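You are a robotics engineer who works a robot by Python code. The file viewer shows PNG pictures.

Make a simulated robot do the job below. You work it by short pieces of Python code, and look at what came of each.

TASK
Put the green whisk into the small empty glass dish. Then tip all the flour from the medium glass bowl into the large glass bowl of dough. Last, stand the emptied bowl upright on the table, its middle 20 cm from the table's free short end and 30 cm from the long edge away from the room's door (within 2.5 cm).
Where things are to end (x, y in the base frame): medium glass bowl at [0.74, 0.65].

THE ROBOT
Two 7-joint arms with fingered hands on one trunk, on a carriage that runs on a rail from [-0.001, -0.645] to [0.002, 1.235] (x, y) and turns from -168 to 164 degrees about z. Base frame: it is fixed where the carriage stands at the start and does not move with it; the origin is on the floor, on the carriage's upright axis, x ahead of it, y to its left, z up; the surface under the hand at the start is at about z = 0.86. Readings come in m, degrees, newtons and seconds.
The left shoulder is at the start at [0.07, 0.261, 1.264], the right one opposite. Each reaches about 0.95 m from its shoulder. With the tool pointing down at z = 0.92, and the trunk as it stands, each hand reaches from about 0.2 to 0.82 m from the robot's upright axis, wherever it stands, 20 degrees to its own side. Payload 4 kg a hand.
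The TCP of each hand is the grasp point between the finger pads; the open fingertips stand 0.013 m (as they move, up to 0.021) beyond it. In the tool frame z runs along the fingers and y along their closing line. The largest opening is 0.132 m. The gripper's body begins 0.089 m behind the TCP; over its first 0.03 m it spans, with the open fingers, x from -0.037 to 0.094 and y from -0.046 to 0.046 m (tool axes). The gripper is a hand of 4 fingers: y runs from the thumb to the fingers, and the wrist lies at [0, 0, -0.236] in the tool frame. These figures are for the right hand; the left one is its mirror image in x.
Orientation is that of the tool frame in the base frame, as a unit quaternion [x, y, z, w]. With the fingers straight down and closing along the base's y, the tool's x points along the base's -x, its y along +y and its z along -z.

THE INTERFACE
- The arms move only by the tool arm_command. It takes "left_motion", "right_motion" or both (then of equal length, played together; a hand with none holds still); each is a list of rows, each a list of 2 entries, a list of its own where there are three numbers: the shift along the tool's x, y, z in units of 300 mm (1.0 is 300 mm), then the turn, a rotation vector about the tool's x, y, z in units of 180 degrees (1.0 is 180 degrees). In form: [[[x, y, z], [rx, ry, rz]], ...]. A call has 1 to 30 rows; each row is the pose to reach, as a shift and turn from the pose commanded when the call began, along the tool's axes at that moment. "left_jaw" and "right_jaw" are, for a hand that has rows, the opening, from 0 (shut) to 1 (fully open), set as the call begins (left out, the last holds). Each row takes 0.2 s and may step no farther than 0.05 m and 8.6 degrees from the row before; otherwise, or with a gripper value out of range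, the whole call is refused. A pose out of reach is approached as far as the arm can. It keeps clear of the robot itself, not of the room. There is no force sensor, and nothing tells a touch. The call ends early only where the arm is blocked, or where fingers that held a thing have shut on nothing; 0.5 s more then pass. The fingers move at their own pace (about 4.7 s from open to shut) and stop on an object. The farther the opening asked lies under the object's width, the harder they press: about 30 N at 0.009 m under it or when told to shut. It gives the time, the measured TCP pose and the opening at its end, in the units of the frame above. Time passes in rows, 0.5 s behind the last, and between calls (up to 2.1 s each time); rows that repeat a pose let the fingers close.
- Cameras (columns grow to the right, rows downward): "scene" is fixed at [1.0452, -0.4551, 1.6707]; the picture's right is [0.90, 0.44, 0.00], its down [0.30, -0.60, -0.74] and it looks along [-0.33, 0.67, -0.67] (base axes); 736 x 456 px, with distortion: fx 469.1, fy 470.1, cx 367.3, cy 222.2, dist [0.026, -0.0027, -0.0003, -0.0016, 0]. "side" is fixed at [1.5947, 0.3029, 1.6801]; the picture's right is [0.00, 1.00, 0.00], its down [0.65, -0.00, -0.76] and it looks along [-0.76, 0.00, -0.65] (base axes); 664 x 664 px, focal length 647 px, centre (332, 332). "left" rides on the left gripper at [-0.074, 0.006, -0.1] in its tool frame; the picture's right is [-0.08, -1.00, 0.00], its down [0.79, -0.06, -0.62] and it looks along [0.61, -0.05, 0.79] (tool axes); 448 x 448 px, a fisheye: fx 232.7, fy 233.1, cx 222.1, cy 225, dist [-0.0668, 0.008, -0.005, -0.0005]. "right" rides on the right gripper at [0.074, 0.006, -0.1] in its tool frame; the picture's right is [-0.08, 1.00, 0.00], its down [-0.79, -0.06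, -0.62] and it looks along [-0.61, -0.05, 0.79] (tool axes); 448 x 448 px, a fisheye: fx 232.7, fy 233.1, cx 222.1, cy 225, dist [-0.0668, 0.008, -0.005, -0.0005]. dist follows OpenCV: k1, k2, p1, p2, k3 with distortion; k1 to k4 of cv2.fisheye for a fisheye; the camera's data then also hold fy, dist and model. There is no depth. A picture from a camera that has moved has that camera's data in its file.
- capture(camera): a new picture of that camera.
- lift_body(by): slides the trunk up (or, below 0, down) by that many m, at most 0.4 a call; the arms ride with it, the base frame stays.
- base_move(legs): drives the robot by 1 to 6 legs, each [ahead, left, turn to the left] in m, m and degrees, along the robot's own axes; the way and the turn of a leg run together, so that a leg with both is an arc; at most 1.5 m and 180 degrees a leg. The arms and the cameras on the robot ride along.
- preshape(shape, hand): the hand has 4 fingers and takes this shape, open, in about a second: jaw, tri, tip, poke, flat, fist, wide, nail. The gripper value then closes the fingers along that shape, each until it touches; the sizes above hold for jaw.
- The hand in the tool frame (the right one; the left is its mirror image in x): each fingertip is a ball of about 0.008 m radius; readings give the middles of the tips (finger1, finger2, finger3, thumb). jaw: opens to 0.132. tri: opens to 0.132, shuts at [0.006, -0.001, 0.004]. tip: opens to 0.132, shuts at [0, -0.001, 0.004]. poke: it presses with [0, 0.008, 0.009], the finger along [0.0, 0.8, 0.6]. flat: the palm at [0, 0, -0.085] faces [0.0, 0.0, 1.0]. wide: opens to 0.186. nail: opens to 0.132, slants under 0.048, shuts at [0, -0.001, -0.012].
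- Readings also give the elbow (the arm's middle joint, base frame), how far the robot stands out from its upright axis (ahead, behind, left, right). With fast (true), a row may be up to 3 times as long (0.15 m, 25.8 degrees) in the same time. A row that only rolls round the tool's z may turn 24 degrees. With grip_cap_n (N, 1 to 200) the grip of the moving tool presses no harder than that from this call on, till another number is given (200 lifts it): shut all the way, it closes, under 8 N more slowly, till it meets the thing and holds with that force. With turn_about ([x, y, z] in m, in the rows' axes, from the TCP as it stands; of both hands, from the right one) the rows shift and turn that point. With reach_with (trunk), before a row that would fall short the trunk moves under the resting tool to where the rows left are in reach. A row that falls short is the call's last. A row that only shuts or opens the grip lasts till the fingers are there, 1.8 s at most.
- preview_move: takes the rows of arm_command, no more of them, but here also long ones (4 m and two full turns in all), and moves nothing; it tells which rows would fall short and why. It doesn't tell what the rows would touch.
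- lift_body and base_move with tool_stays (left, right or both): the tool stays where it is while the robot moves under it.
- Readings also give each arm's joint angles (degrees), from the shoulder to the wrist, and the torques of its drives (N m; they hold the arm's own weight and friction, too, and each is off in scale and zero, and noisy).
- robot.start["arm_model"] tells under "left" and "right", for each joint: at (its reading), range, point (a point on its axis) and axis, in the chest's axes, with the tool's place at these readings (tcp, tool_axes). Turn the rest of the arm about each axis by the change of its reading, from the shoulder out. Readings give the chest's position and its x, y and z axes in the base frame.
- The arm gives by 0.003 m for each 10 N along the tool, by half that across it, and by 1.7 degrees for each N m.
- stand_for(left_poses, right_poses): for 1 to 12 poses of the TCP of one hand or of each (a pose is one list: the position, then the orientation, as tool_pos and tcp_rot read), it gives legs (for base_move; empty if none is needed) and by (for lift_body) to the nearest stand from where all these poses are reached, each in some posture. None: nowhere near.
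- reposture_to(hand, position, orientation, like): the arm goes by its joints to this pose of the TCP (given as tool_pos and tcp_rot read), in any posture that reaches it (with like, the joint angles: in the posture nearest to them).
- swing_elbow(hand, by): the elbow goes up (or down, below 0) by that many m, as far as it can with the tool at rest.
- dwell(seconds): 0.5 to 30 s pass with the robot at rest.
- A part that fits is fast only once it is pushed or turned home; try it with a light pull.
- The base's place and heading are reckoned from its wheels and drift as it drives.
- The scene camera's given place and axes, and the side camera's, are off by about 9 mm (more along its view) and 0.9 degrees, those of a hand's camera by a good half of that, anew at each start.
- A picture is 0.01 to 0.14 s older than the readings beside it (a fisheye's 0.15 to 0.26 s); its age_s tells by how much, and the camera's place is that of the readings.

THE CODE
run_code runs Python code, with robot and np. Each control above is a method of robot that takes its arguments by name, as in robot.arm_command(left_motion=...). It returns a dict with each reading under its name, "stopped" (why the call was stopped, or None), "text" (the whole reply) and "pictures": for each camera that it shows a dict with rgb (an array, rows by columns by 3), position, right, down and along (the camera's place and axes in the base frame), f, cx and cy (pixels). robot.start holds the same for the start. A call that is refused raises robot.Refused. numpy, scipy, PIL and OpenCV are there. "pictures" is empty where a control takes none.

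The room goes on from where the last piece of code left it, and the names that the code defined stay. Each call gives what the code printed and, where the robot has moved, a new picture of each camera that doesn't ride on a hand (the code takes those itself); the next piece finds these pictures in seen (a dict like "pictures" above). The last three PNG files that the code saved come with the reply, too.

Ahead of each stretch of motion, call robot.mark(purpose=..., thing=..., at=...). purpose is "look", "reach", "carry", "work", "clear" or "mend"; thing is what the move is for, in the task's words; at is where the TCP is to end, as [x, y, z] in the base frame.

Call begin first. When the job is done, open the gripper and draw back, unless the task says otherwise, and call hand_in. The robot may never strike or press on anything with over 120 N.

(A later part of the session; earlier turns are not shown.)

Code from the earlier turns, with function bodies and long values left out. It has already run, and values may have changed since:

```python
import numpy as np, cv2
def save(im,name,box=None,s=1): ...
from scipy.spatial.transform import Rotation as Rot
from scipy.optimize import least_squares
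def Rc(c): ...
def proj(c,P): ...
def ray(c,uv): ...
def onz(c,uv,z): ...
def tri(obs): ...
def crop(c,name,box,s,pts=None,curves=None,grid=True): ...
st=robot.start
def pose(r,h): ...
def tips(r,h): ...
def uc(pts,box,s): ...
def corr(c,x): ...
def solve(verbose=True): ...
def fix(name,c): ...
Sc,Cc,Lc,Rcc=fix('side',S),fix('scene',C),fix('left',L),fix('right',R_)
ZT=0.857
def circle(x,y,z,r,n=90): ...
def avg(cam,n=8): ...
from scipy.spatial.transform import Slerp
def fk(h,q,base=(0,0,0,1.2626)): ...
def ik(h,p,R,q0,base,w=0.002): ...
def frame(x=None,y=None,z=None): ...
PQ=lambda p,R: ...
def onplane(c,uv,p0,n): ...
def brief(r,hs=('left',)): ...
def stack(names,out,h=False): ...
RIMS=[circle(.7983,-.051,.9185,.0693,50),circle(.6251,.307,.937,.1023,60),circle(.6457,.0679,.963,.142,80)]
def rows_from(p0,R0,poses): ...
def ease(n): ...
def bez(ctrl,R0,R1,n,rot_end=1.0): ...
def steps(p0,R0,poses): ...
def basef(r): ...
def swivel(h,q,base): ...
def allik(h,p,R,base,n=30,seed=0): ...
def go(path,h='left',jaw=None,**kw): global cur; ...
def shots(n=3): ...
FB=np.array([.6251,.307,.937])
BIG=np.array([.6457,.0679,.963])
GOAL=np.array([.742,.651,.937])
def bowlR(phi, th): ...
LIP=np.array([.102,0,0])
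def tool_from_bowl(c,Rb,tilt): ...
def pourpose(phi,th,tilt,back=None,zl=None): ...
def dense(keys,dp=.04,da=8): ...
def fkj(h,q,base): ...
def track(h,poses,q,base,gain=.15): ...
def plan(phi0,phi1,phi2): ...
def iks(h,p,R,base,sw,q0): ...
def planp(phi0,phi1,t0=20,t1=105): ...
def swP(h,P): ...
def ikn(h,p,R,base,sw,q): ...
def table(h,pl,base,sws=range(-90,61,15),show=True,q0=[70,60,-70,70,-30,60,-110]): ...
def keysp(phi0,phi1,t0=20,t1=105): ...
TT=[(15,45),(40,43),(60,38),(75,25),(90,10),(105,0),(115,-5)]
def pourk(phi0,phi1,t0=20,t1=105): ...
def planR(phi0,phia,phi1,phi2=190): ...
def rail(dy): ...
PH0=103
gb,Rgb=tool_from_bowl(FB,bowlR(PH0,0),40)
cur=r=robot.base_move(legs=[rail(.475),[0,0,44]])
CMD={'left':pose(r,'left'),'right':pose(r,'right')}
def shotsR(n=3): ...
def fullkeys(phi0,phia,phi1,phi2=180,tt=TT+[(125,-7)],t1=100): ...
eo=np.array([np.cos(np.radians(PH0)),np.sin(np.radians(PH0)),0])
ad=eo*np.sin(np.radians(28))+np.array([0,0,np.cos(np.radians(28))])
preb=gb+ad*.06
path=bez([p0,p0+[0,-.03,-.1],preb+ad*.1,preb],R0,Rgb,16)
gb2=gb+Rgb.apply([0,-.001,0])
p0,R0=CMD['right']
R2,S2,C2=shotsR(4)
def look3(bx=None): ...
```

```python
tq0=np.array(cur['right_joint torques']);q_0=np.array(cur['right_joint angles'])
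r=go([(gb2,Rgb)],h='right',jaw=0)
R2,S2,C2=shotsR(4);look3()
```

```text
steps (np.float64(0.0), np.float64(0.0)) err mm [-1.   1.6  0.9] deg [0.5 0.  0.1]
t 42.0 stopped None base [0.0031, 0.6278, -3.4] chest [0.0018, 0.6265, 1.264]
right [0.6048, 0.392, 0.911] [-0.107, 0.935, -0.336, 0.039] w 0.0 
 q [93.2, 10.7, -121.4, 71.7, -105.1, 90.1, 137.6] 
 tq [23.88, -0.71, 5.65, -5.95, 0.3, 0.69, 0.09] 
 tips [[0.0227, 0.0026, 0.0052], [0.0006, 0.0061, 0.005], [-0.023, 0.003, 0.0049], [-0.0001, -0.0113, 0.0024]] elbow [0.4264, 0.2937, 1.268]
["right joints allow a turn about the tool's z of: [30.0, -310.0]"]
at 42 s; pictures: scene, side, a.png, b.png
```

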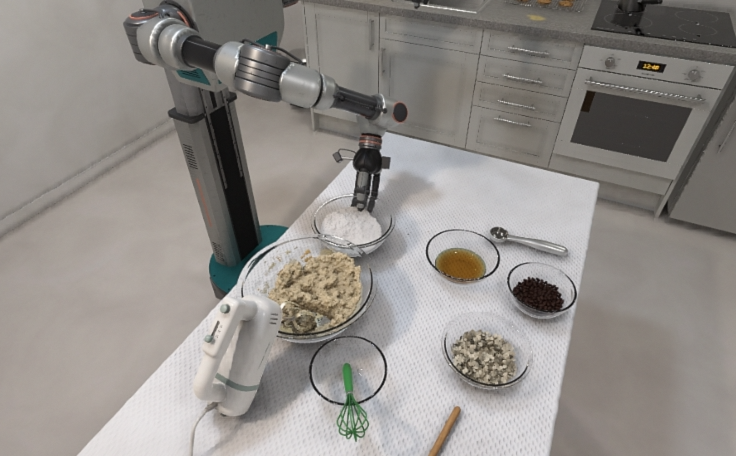

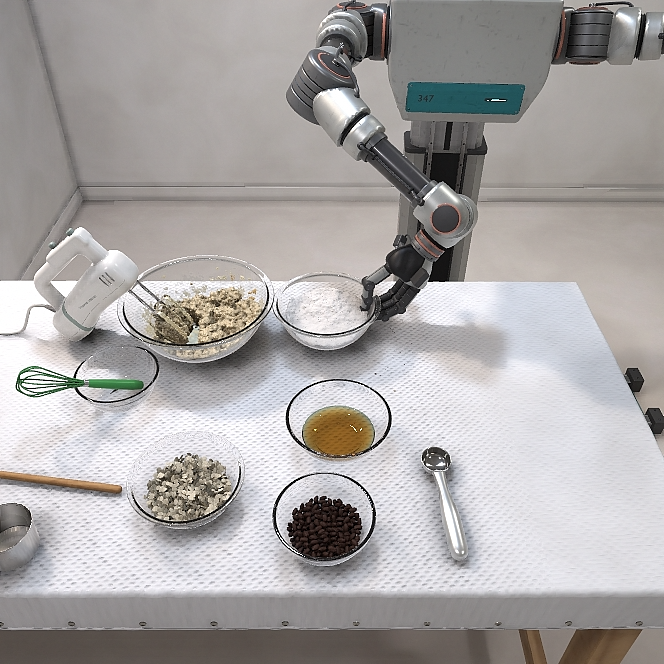

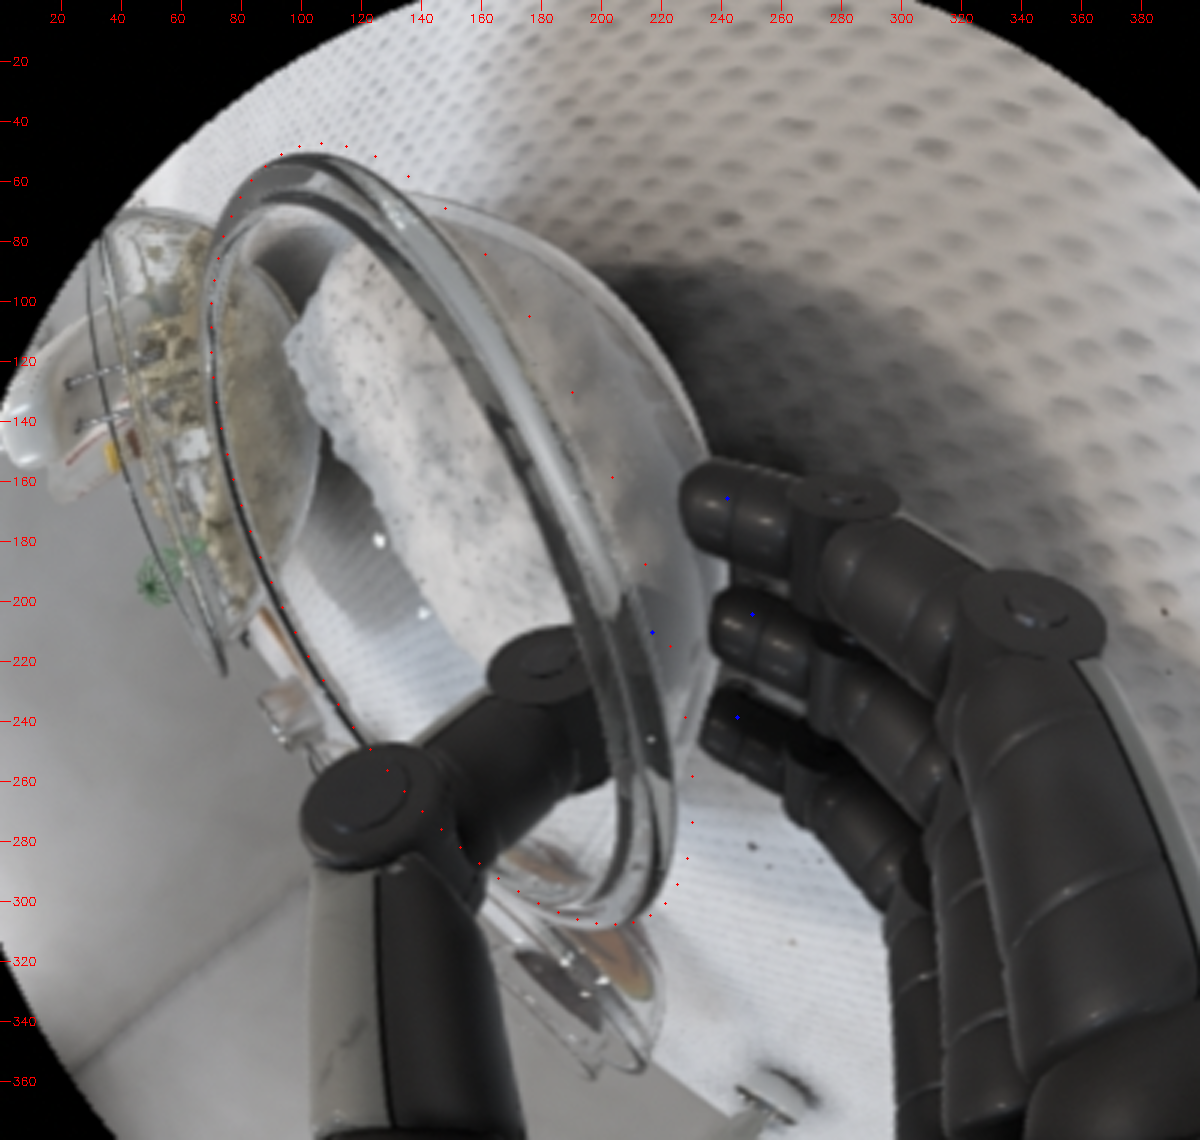

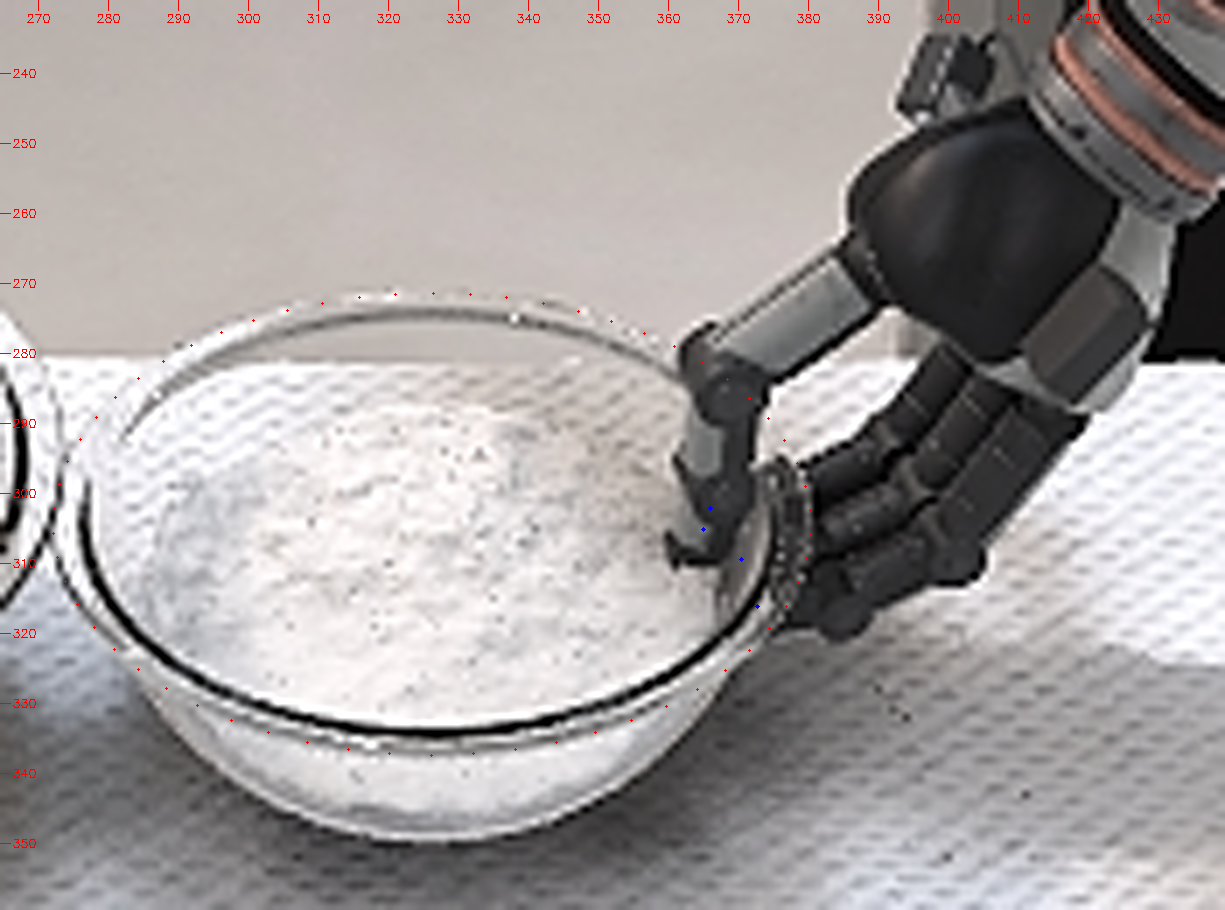

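```python
Rgrip=R2;rgrip=cur
robot.mark(purpose='carry',thing='medium glass bowl',at=list(map(float,pourpose(PH0,15,45)[0])))
p0,R0=CMD['right']
r=go(bez([p0,p0+[0,.007,.014],p0+[-.002,.02,.03]],R0,R0,6),h='right')
R2,S2,C2=shotsR(4)
pg,Rg_=pose(rgrip,'right');p,R=pose(cur,'right')
rim_t=Rg_.inv().apply(RIMS[1]-pg);rim=p+R.apply(rim_t)
crop(R2,'a.png',(0,0,400,380),3,curves=[rim],pts=proj(R2,tips(cur,'right')))
crop(S2,'b.png',(265,220,440,360),7,pts=proj(S2,tips(cur,'right')),curves=[rim])
crop(C2,'c.png',(295,140,415,265),8,pts=proj(C2,tips(cur,'right')),curves=[rim])
```

```text
steps (np.float64(0.0081), np.float64(0.0)) err mm [2.3 2.4 0.3] deg [0.6 0.1 0.2]
t 43.9 stopped None base [0.0031, 0.6278, -3.4] chest [0.0035, 0.626, 1.2652]
right [0.6061, 0.4128, 0.9404] [-0.108, 0.935, -0.335, 0.039] w 0.0 
 q [95.5, 9.3, -119.7, 72.5, -103.3, 92.9, 137.7] 
 tq [27.93, -0.53, 6.15, -7.91, -0.31, 1.84, 0.08] 
 tips [[0.0225, 0.0038, 0.0047], [-0.0008, 0.0066, 0.005], [-0.0229, 0.0041, 0.0044], [-0.0001, -0.0113, 0.0024]] elbow [0.4249, 0.3101, 1.2884]
["right joints allow a turn about the tool's z of: [30.0, -310.0]"]
at 44 s; pictures: scene, side, a.png, b.png, c.png
```

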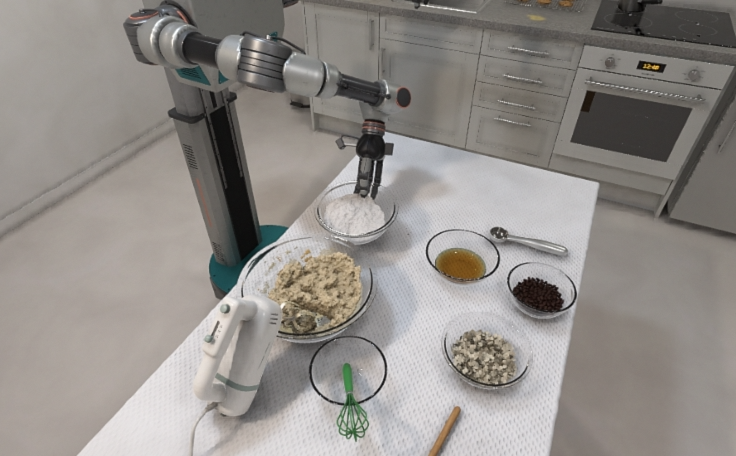

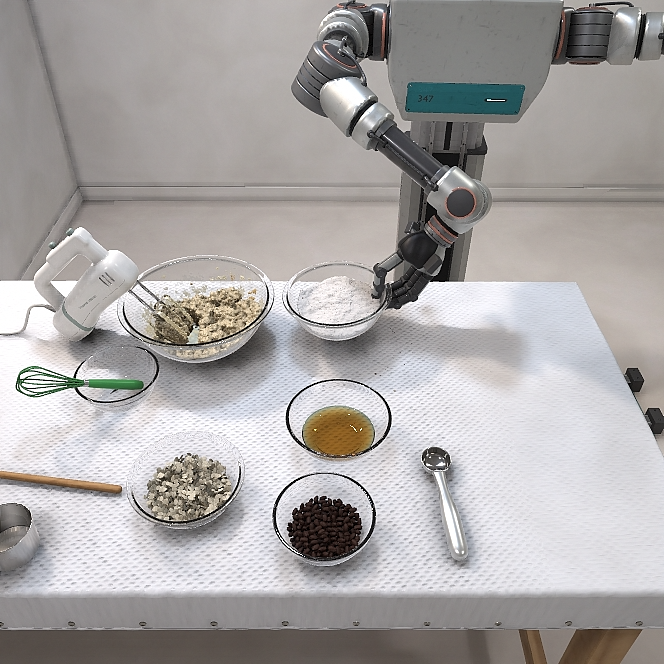

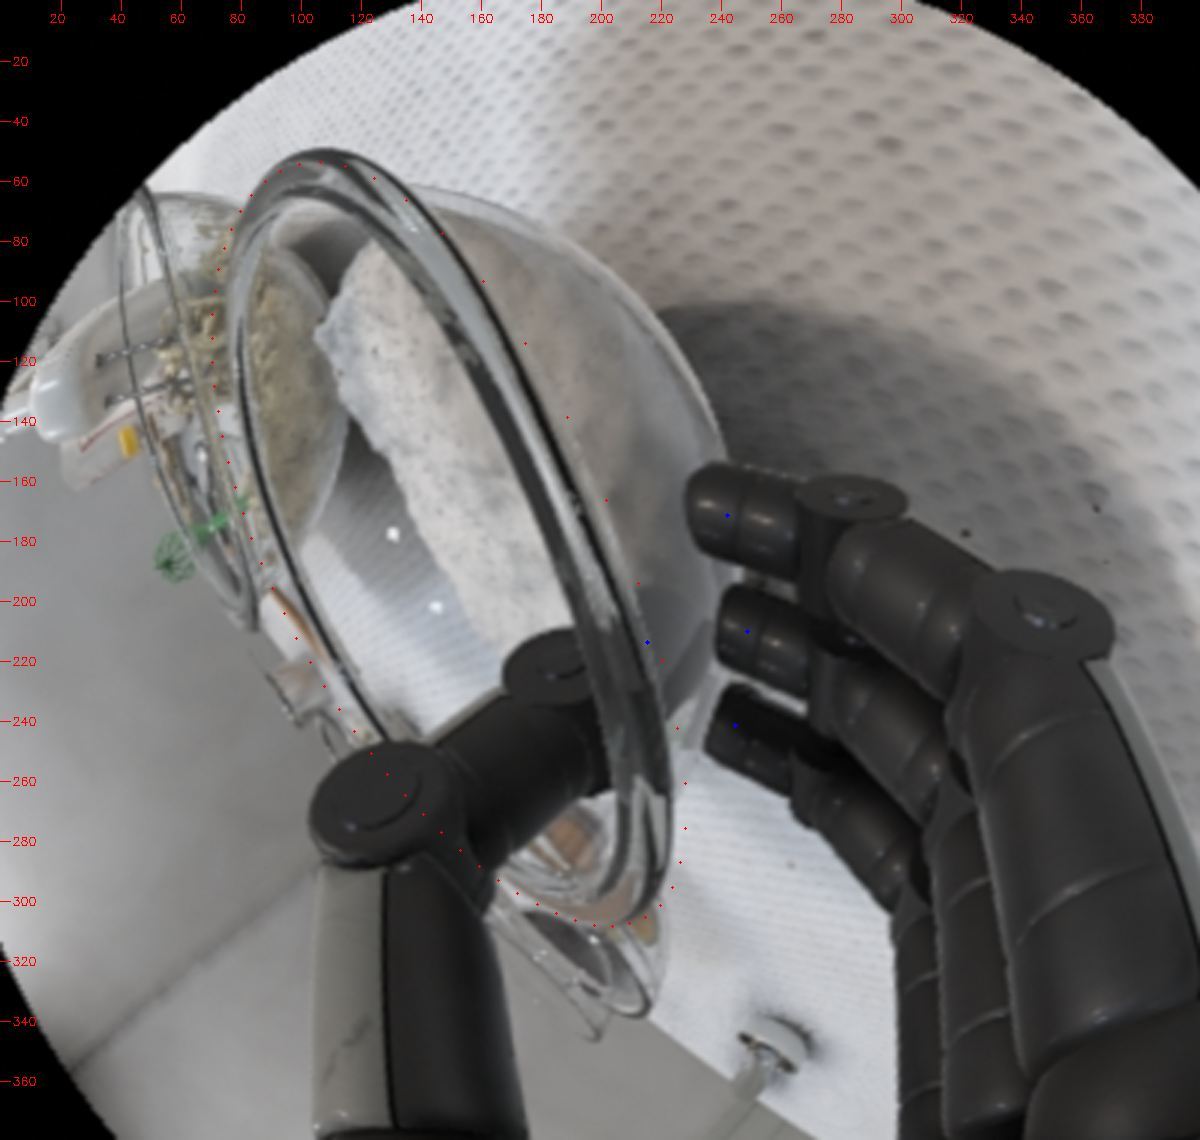

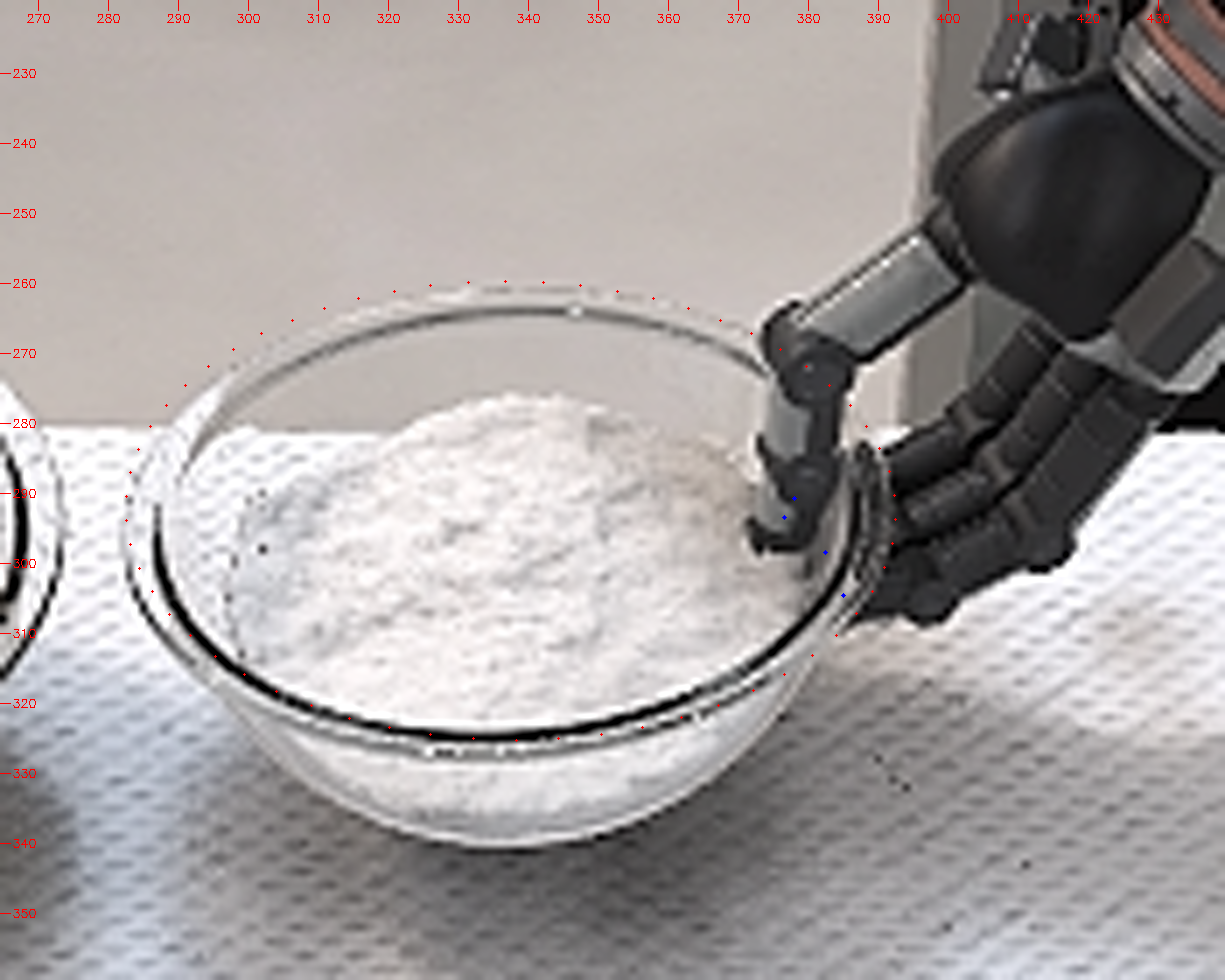

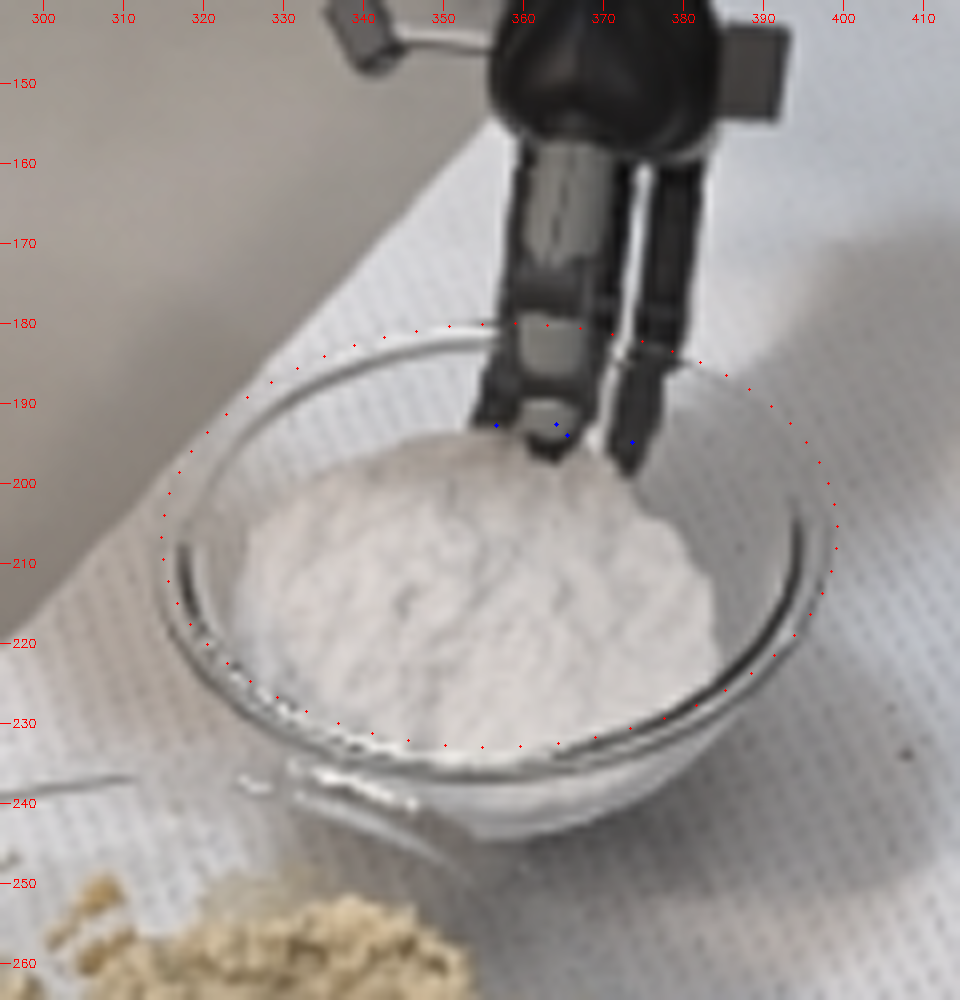

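```python
ps,Rs=pose(st,'right')
CT=dict(Rcc);CT['position']=Rs.inv().apply(Rcc['position']-ps)
for k_ in('right','down','along'): CT[k_]=Rs.inv().apply(Rcc[k_])
def bowl_in_tool(tilt,d=(0,0,0)):
    p,R=tool_from_bowl(np.zeros(3),Rot.identity(),tilt);return R.inv().apply(-p)+np.array(d),R.inv()
def fit_inhand(uv,x0=(43,0,0,0,0),show=True):
    def model(x):
        c,Rb=bowl_in_tool(x[0],x[1:4]);Rb=Rb*Rot.from_euler('x',x[4],degrees=True);return c,Rb
    def f(x):
        c,Rb=model(x);pp=proj(CT,c+Rb.apply(circle(0,0,0,.1023,1500)))
        return np.r_[[np.linalg.norm(pp-u,axis=1).min() for u in np.array(uv,float)],np.array(x[1:4])/.005,x[4]/3]
    s=least_squares(f,x0,x_scale=[1,.001,.001,.001,1],diff_step=None,method='lm')
    if show: print('in hand',np.round(s.x,4),np.round(s.fun[:len(uv)],1))
    return s.x,model(s.x)
fit_inhand([(103,50),(68,115),(75,165),(95,215),(200,309),(225,270),(213,200),(180,120),(145,72)])
xh,(cb,Rbt)=fit_inhand([(108,49),(76,115),(83,165),(103,215),(200,309),(223,270),(211,200),(178,120),(146,72)])
PROF=np.array([(0,-.08),(.045,-.08),(.062,-.068),(.072,-.055),(.086,-.03),(.095,-.006),(.1023,-.002),(.1023,.002)])
BP=np.vstack([circle(0,0,z,rr,48) for a,b in zip(PROF,PROF[1:]) for rr,z in np.linspace(a,b,4)])
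def segd(P,a,b):
    a,b=np.array(a),np.array(b);t=np.clip((P-a)@(b-a)/((b-a)@(b-a)),0,1);return np.linalg.norm(P-a-t[:,None]*(b-a),axis=1)
def obst(P):
    P=np.atleast_2d(P)
    rim=np.hypot(np.hypot(*(P[:,:2]-BIG[:2]).T)-.138,P[:,2]-.962)-.005
    mix=np.minimum.reduce([segd(P,(.63,-.16,.89),(.64,-.075,1.01))-.045,segd(P,(.625,-.2,1.02),(.635,-.12,1.085))-.025,segd(P,(.635,-.04,.98),(.64,.05,.89))-.03])
    return rim,mix,np.where(P[:,0]>.40,P[:,2]-ZT,1)
def armsph(q,base):
    tp,Rm,P,J=fkj('right',q,base);a5=J[3:,4]*4;w2=P[4]+a5*((P[5]-P[4])@a5);o=(w2-P[5])/np.linalg.norm(w2-P[5])
    S_=[(tp+Rm@v,r_) for v,r_ in [((0,0,-.115),.06),((.08,.006,-.105),.027),((0,0,-.18),.042),((0,0,-.236),.058),((0,0,-.04),.05)]]
    S_+=[(w2+o*.01,.058)]+[(w2+(P[4]-w2)*t,.05) for t in(.3,.6,1)]+[(P[3],.08)]
    return np.array([s[0] for s in S_]),np.array([s[1] for s in S_])
def check(path,tilts,every=1):
    base=basef(cur);o=track('right',path,cur['right_joint angles'],base,gain=.03)
    for i,((p,R),ti,a) in enumerate(zip(path,tilts,o)):
        if i%every and i<len(path)-1: continue
        c,Rb=bowl_in_tool(ti);W=p+R.apply(c+Rb.apply(BP));lip=p+R.apply(c+Rb.apply(LIP));th=np.degrees(np.arccos((R*Rb).apply([0,0,1])[2]))
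        C_,r_=armsph(a[0],base)
        print(i,'th',round(th),'lip',np.round(lip,3),'bowl',[round(d.min(),3).item() for d in obst(W)],'arm',[round((d-r_).min(),3).item() for d in obst(C_)],np.round(a[0]))
ths=[12,20,30,40,50,60,70,80,90,100,110,120]
phi_of=lambda th:np.interp(th,[15,100],[103,40])
for tf in (lambda th:43.5,lambda th:np.interp(th,[60,75,90,105,120],[40,25,10,0,-5])):
    check([pourpose(phi_of(t),t,tf(t)) for t in ths],[tf(t) for t in ths]);print()
```

```text
in hand [38.6374 -0.0005 -0.0013  0.002   1.3112] [0.1 0.5 0.2 0.3 0.1 0.1 0.2 0.4 0.5]
in hand [41.767  -0.0005 -0.0001  0.0002  1.2267] [0.1 1.  0.5 0.4 0.4 0.3 0.6 0.1 0.5]
0 th 12 lip [0.629 0.141 1.053] bowl [0.021, 0.146, 0.13] arm [0.147, 0.288, 0.192] [ 110.   29. -116.   87.  -97.   95.  128.]
1 th 20 lip [0.635 0.132 1.045] bowl [0.023, 0.137, 0.132] arm [0.149, 0.286, 0.213] [ 109.   32. -113.   81.  -91.   93.  123.]
2 th 30 lip [0.644 0.132 1.036] bowl [0.03, 0.13, 0.138] arm [0.16, 0.29, 0.238] [ 108.   32. -110.   68.  -84.   93.  118.]
3 th 40 lip [0.652 0.13  1.027] bowl [0.034, 0.124, 0.144] arm [0.169, 0.29, 0.26] [ 106.   33. -106.   56.  -78.   93.  114.]
4 th 50 lip [0.659 0.128 1.019] bowl [0.039, 0.117, 0.149] arm [0.176, 0.282, 0.278] [ 104.   34. -103.   46.  -72.   92.  111.]
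5 th 60 lip [0.667 0.124 1.01 ] bowl [0.043, 0.109, 0.151] arm [0.183, 0.264, 0.291] [ 103.   37. -100.   39.  -66.   91.  110.]
6 th 70 lip [0.672 0.119 1.008] bowl [0.054, 0.105, 0.15] arm [0.195, 0.232, 0.305] [101.  41. -96.  37. -61.  87. 111.]
7 th 80 lip [0.677 0.113 1.007] bowl [0.064, 0.101, 0.149] arm [0.207, 0.19, 0.313] [ 98.  49. -92.  41. -56.  82. 114.]
8 th 90 lip [0.681 0.107 1.005] bowl [0.074, 0.095, 0.148] arm [0.218, 0.156, 0.314] [ 94.  58. -88.  50. -51.  72. 117.]
9 th 100 lip [0.684 0.1   1.005] bowl [0.082, 0.09, 0.147] arm [0.23, 0.138, 0.311] [ 87.  68. -83.  61. -45.  60. 117.]
10 th 110 lip [0.682 0.098 1.005] bowl [0.084, 0.087, 0.147] arm [0.213, 0.123, 0.301] [ 77.  75. -78.  67. -30.  54. 105.]
11 th 120 lip [0.68  0.097 1.005] bowl [0.085, 0.073, 0.147] arm [0.18, 0.1, 0.25] [ 64.  80. -74.  72. -11.  51.  88.]

0 th 12 lip [0.629 0.141 1.053] bowl [0.021, 0.146, 0.13] arm [0.146, 0.287, 0.194] [ 109.   30. -115.   87.  -95.   93.  127.]
1 th 20 lip [0.635 0.132 1.045] bowl [0.023, 0.137, 0.132] arm [0.149, 0.285, 0.214] [ 109.   33. -112.   80.  -90.   92.  121.]
2 th 30 lip [0.644 0.132 1.036] bowl [0.03, 0.13, 0.138] arm [0.159, 0.289, 0.239] [ 107.   34. -108.   68.  -82.   92.  117.]
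3 th 40 lip [0.652 0.13  1.027] bowl [0.034, 0.124, 0.144] arm [0.168, 0.288, 0.26] [ 106.   34. -105.   56.  -76.   92.  113.]
4 th 50 lip [0.659 0.128 1.019] bowl [0.039, 0.117, 0.149] arm [0.175, 0.28, 0.278] [ 104.   35. -102.   47.  -70.   91.  111.]
5 th 60 lip [0.667 0.124 1.01 ] bowl [0.043, 0.109, 0.151] arm [0.181, 0.262, 0.29] [102.  38. -99.  40. -64.  89. 110.]
6 th 70 lip [0.672 0.119 1.008] bowl [0.054, 0.105, 0.15] arm [0.19, 0.175, 0.299] [ 95.  47. -90.  42. -52.  82. 108.]
7 th 80 lip [0.677 0.113 1.007] bowl [0.064, 0.101, 0.149] arm [0.196, 0.097, 0.299] [ 84.  57. -80.  49. -38.  70. 104.]
8 th 90 lip [0.681 0.107 1.005] bowl [0.074, 0.095, 0.148] arm [0.136, 0.057, 0.244] [ 66.  64. -67.  60. -18.  56.  91.]
9 th 100 lip [0.684 0.1   1.005] bowl [0.082, 0.09, 0.147] arm [0.078, 0.075, 0.18] [ 45.  68. -51.  71.   4.  47.  71.]
10 th 110 lip [0.682 0.098 1.005] bowl [0.084, 0.087, 0.147] arm [0.034, 0.067, 0.127] [ 33.  64. -41.  70.  18.  55.  58.]
11 th 120 lip [0.68  0.097 1.005] bowl [0.085, 0.073, 0.147] arm [-0.001, 0.044, 0.08] [ 29.  59. -36.  66.  25.  66.  51.]
at 44 s; pictures: none, as the robot has not moved
```

```python
from scipy.interpolate import CubicSpline,PchipInterpolator
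from scipy.spatial.transform import RotationSpline
def spline(keys,n,wrot=.15):
    P=np.array([k[0] for k in keys]);Rs_=Rot.concatenate([k[1] for k in keys])
    d=np.hypot(np.linalg.norm(np.diff(P,axis=0),axis=1),wrot*(Rs_[:-1].inv()*Rs_[1:]).magnitude());s=np.r_[0,np.cumsum(d)]/d.sum()
    cs=PchipInterpolator(s,P);rs=Slerp(s,Rs_);t=np.clip(ease(n),0,s[-1])
    return [(cs(x),rs(x)) for x in t]
def pp(th,ti,dz=0,**k):
    p,R=pourpose(phi_of(th),th,ti,**k);return p+[0,0,dz],R
p0,R0=CMD['right']
keys=[(p0,R0),(p0+[0,0,.07],R0),tool_from_bowl(FB+[-.005,-.005,.135],bowlR(103,5),43),pp(12,43,.01),pp(22,43,.008),pp(35,43,.004)]
path=spline(keys,22);print(steps(p0,R0,path));check(path,[44]*len(path),2)
pv=robot.preview_move(right_motion=rows_from(p0,R0,path))['text'];print(pv)
def lookp(ti,sS=4,sC=5):
    global R2,S2,C2
    R2,S2,C2=shotsR(3);p,R=pose(cur,'right');c,Rb=bowl_in_tool(ti);rt=c+Rb.apply(circle(0,0,0,.1023,60))
    crop(dict(CT,rgb=R2['rgb']),'a.png',(0,0,380,380),3,curves=[rt])
    crop(S2,'b.png',(40,150,380,400),sS,curves=[p+R.apply(rt)])
    crop(C2,'c.png',(200,140,420,370),sC,curves=[p+R.apply(rt)])
if 'short' not in pv:
    robot.mark(purpose='carry',thing='medium glass bowl',at=list(map(float,path[-1][0])))
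    r=go(path,h='right');lookp(42)
```

```text
(np.float64(0.0205), np.float64(4.17))
0 th 4 lip [0.647 0.225 0.96 ] bowl [0.012, 0.156, 0.028] arm [0.178, 0.317, 0.069] [  96.   10. -120.   73. -103.   94.  138.]
2 th 4 lip [0.647 0.225 0.979] bowl [0.018, 0.164, 0.046] arm [0.18, 0.322, 0.088] [  97.   10. -119.   74. -103.   95.  137.]
4 th 4 lip [0.647 0.225 1.004] bowl [0.033, 0.176, 0.071] arm [0.185, 0.329, 0.113] [ 100.   11. -117.   75. -102.   97.  137.]
6 th 4 lip [0.646 0.224 1.032] bowl [0.047, 0.191, 0.099] arm [0.192, 0.338, 0.142] [ 102.   12. -116.   77. -100.   98.  135.]
8 th 6 lip [0.643 0.205 1.058] bowl [0.05, 0.192, 0.127] arm [0.189, 0.335, 0.174] [ 106.   16. -116.   80.  -99.   99.  133.]
10 th 9 lip [0.636 0.173 1.061] bowl [0.037, 0.171, 0.134] arm [0.17, 0.313, 0.189] [ 108.   23. -115.   84.  -97.   97.  131.]
12 th 13 lip [0.629 0.142 1.06 ] bowl [0.029, 0.151, 0.137] arm [0.154, 0.294, 0.202] [ 110.   29. -115.   87.  -96.   96.  128.]
14 th 20 lip [0.633 0.134 1.051] bowl [0.03, 0.142, 0.139] arm [0.156, 0.292, 0.22] [ 110.   31. -113.   81.  -91.   94.  123.]
16 th 27 lip [0.639 0.131 1.044] bowl [0.032, 0.135, 0.141] arm [0.16, 0.292, 0.235] [ 109.   32. -111.   74.  -87.   94.  120.]
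18 th 31 lip [0.643 0.131 1.038] bowl [0.034, 0.131, 0.143] arm [0.164, 0.293, 0.245] [ 109.   33. -109.   68.  -83.   93.  117.]
20 th 35 lip [0.647 0.132 1.034] bowl [0.034, 0.129, 0.144] arm [0.167, 0.293, 0.252] [ 108.   32. -109.   63.  -81.   93.  116.]
21 th 36 lip [0.648 0.132 1.033] bowl [0.034, 0.129, 0.144] arm [0.168, 0.293, 0.254] [ 108.   32. -108.   62.  -80.   93.  115.]
every row is in reach
right fingertips at the last pose, as now bent (base frame): [[0.63, 0.306, 1.116], [0.653, 0.308, 1.115], [0.676, 0.305, 1.116], [0.652, 0.291, 1.12]]
steps (np.float64(0.0205), np.float64(4.17)) err mm [-0.2  0.2 -0.1] deg [ 0.1  0.2 -0. ]
t 51.8 stopped None base [0.0031, 0.6278, -3.4] chest [0.0033, 0.6257, 1.2647]
right [0.6529, 0.3015, 1.1212] [0.016, 0.997, -0.069, -0.003] w 0.0 
 q [106.9, 32.2, -106.5, 61.4, -81.1, 94.2, 115.5] 
 tq [29.47, -2.36, 8.46, -7.64, 0.58, 0.47, 0.19] 
 tips [[0.0225, 0.0038, 0.0047], [-0.0004, 0.0063, 0.0044], [-0.0229, 0.0041, 0.0044], [-0.0001, -0.0113, 0.0024]] elbow [0.3666, 0.1705, 1.3514]
["right joints allow a turn about the tool's z of: [60.0, -280.0]"]
at 52 s; pictures: scene, side, a.png, b.png, c.png
```

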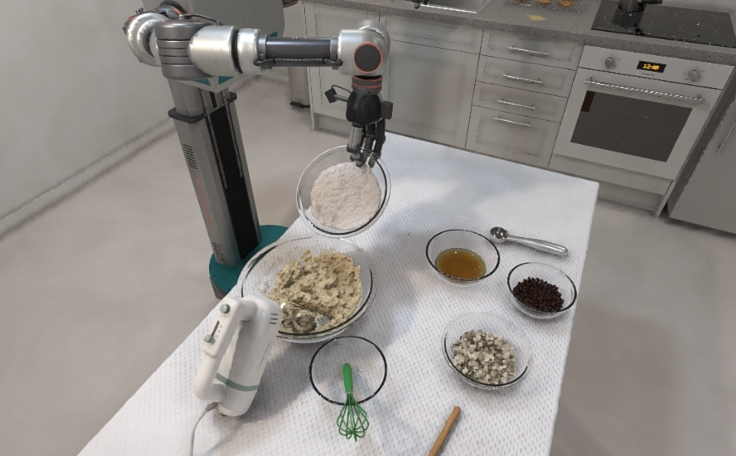

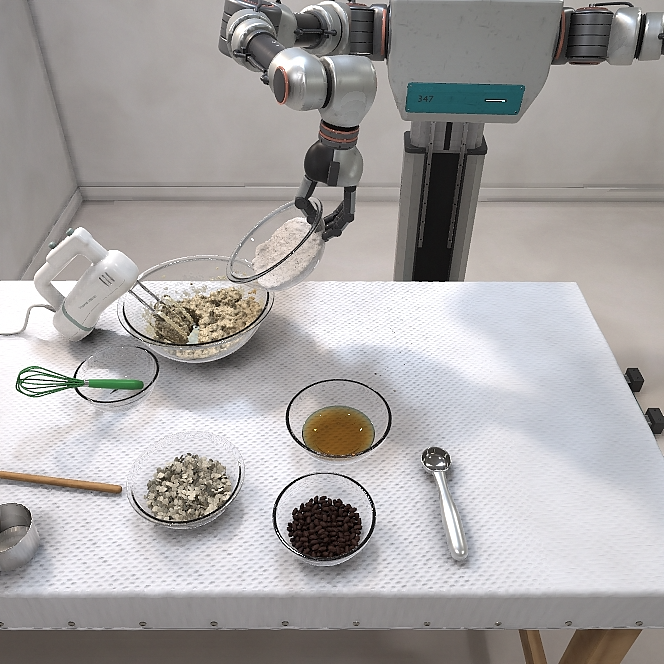

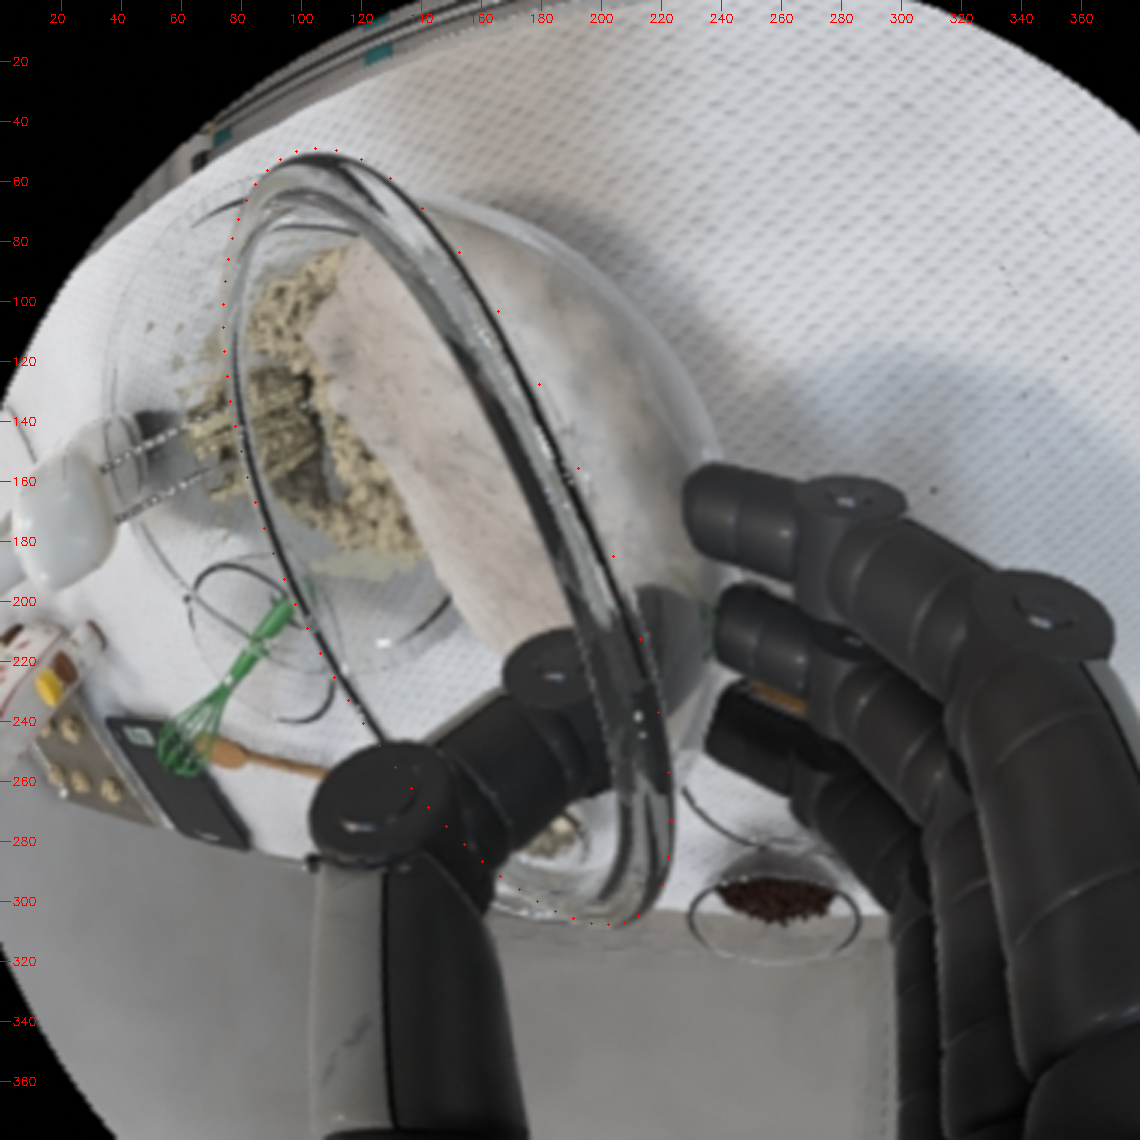

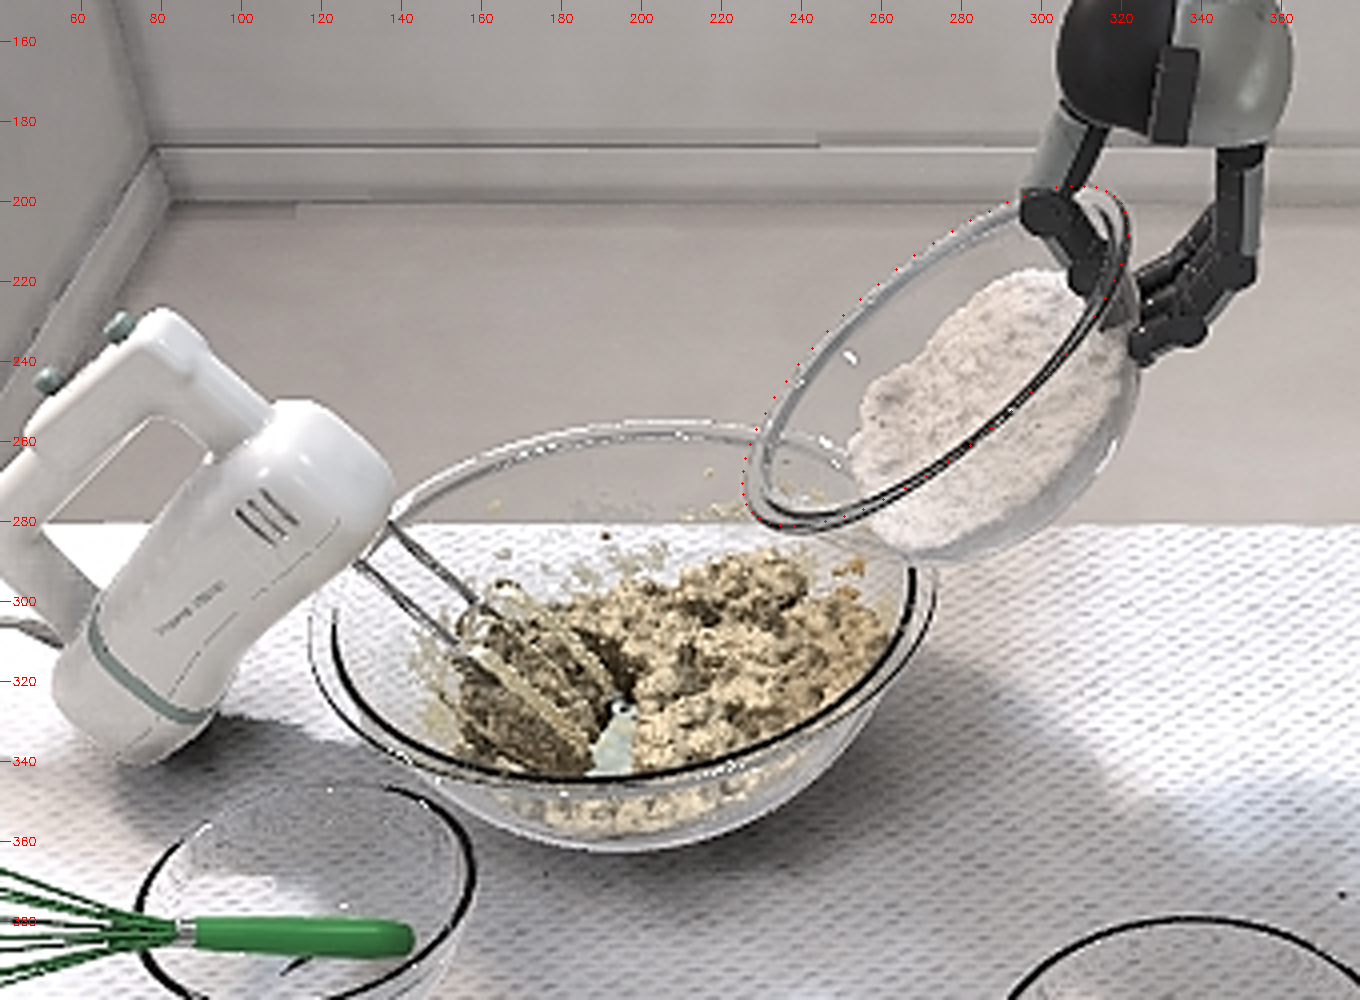

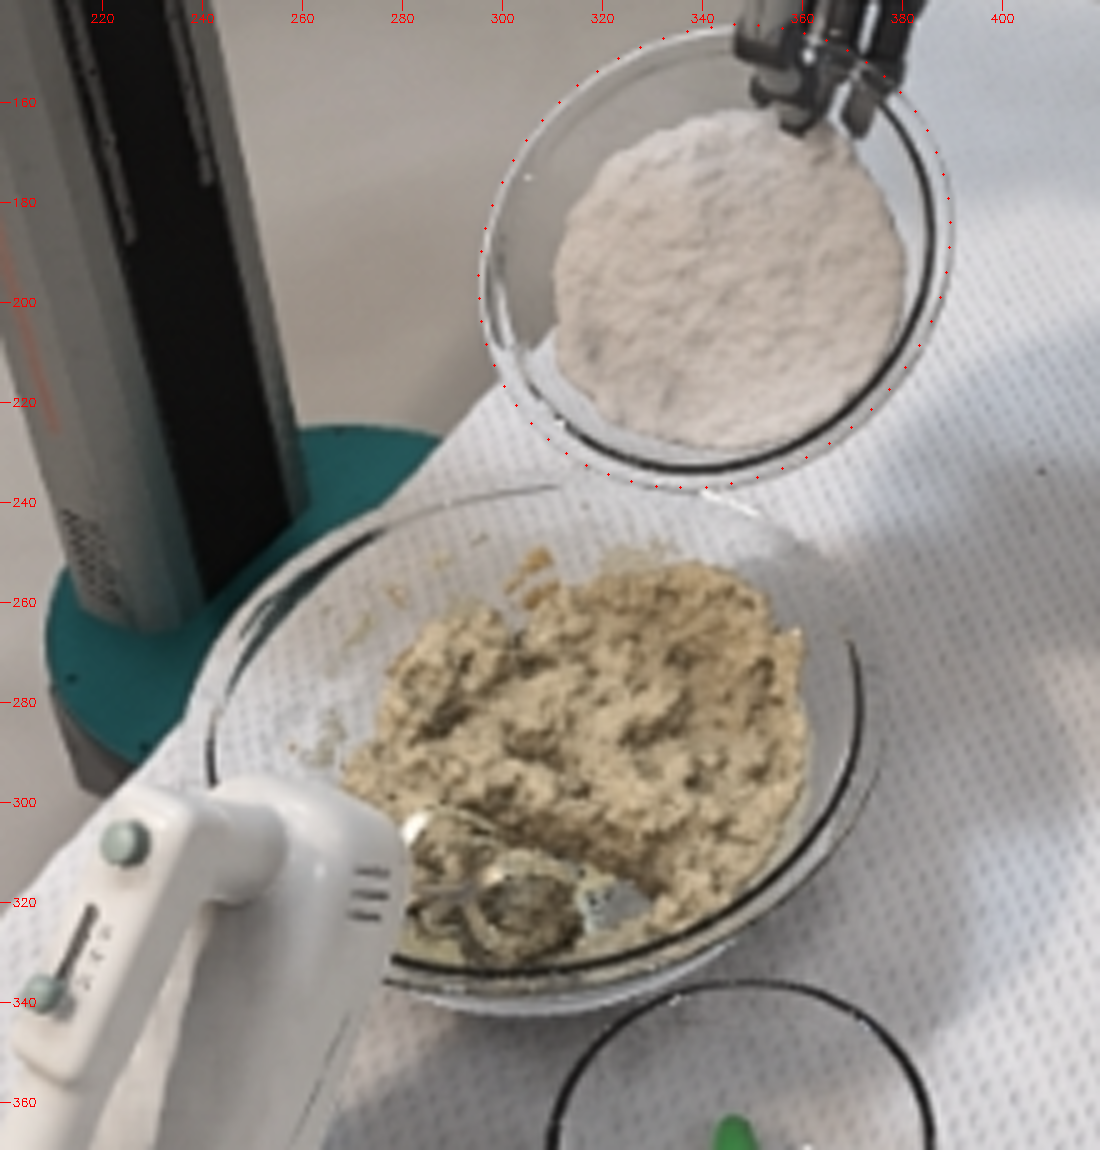

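```python
def ptraj(th0,th1,ti0,ti1,n,**k):
    p0,R0=CMD['right'];out=[]
    f=lambda th,ti:pp(th,ti,back=np.interp(th,[35,55,120],[.063,.054,.045]),**k)
    a,A=f(th0,ti0);dR=(R0*A.inv()).as_rotvec()
    for t in ease(n):
        p,R=f(th0+(th1-th0)*t,ti0+(ti1-ti0)*t);w=max(0,1-t*1.5);out.append((p+(p0-a)*w,Rot.from_rotvec(dR*w)*R))
    return out
path=ptraj(35,68,43,41,17);print(steps(*CMD['right'],path));check(path,[42]*len(path),4)
pv=robot.preview_move(right_motion=rows_from(*CMD['right'],path))['text'];print(pv)
if 'short' not in pv:
    robot.mark(purpose='work',thing='flour from the medium glass bowl into the large glass bowl',at=list(map(float,path[-1][0])))
    r=go(path,h='right');lookp(41)
```

```text
(np.float64(0.0104), np.float64(3.39))
0 th 35 lip [0.648 0.129 1.038] bowl [0.038, 0.13, 0.148] arm [0.169, 0.293, 0.256] [ 107.   32. -107.   61.  -81.   94.  115.]
4 th 42 lip [0.653 0.126 1.029] bowl [0.039, 0.123, 0.149] arm [0.172, 0.288, 0.268] [ 106.   33. -105.   53.  -75.   93.  113.]
8 th 53 lip [0.66  0.121 1.017] bowl [0.041, 0.111, 0.151] arm [0.177, 0.274, 0.283] [ 104.   36. -103.   44.  -69.   91.  110.]
12 th 63 lip [0.666 0.119 1.008] bowl [0.046, 0.104, 0.15] arm [0.185, 0.251, 0.294] [ 102.   39. -100.   39.  -62.   89.  109.]
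16 th 69 lip [0.67  0.117 1.007] bowl [0.052, 0.103, 0.149] arm [0.192, 0.228, 0.302] [101.  42. -99.  38. -58.  87. 110.]
every row is in reach
right fingertips at the last pose, as now bent (base frame): [[0.693, 0.217, 1.17], [0.714, 0.209, 1.171], [0.734, 0.197, 1.17], [0.707, 0.194, 1.165]]
steps (np.float64(0.0104), np.float64(3.39)) err mm [-1.3  0.6  0.3] deg [ 0.1  0.  -0.1]
t 58.1 stopped None base [0.0031, 0.6278, -3.4] chest [0.0034, 0.6258, 1.2647]
right [0.7101, 0.2015, 1.1734] [0.222, 0.947, 0.228, 0.053] w 0.0 
 q [99.5, 41.8, -92.9, 38.0, -62.8, 88.3, 110.6] 
 tq [29.06, -3.04, 7.53, -4.27, 1.9, -0.13, 0.18] 
 tips [[0.0222, 0.0029, 0.0037], [-0.0004, 0.0063, 0.0044], [-0.0235, 0.0036, 0.0051], [-0.0001, -0.0113, 0.0024]] elbow [0.3396, 0.1213, 1.3107]
["right joints allow a turn about the tool's z of: [60.0, -280.0]"]
at 58 s; pictures: scene, side, a.png, b.png, c.png
```

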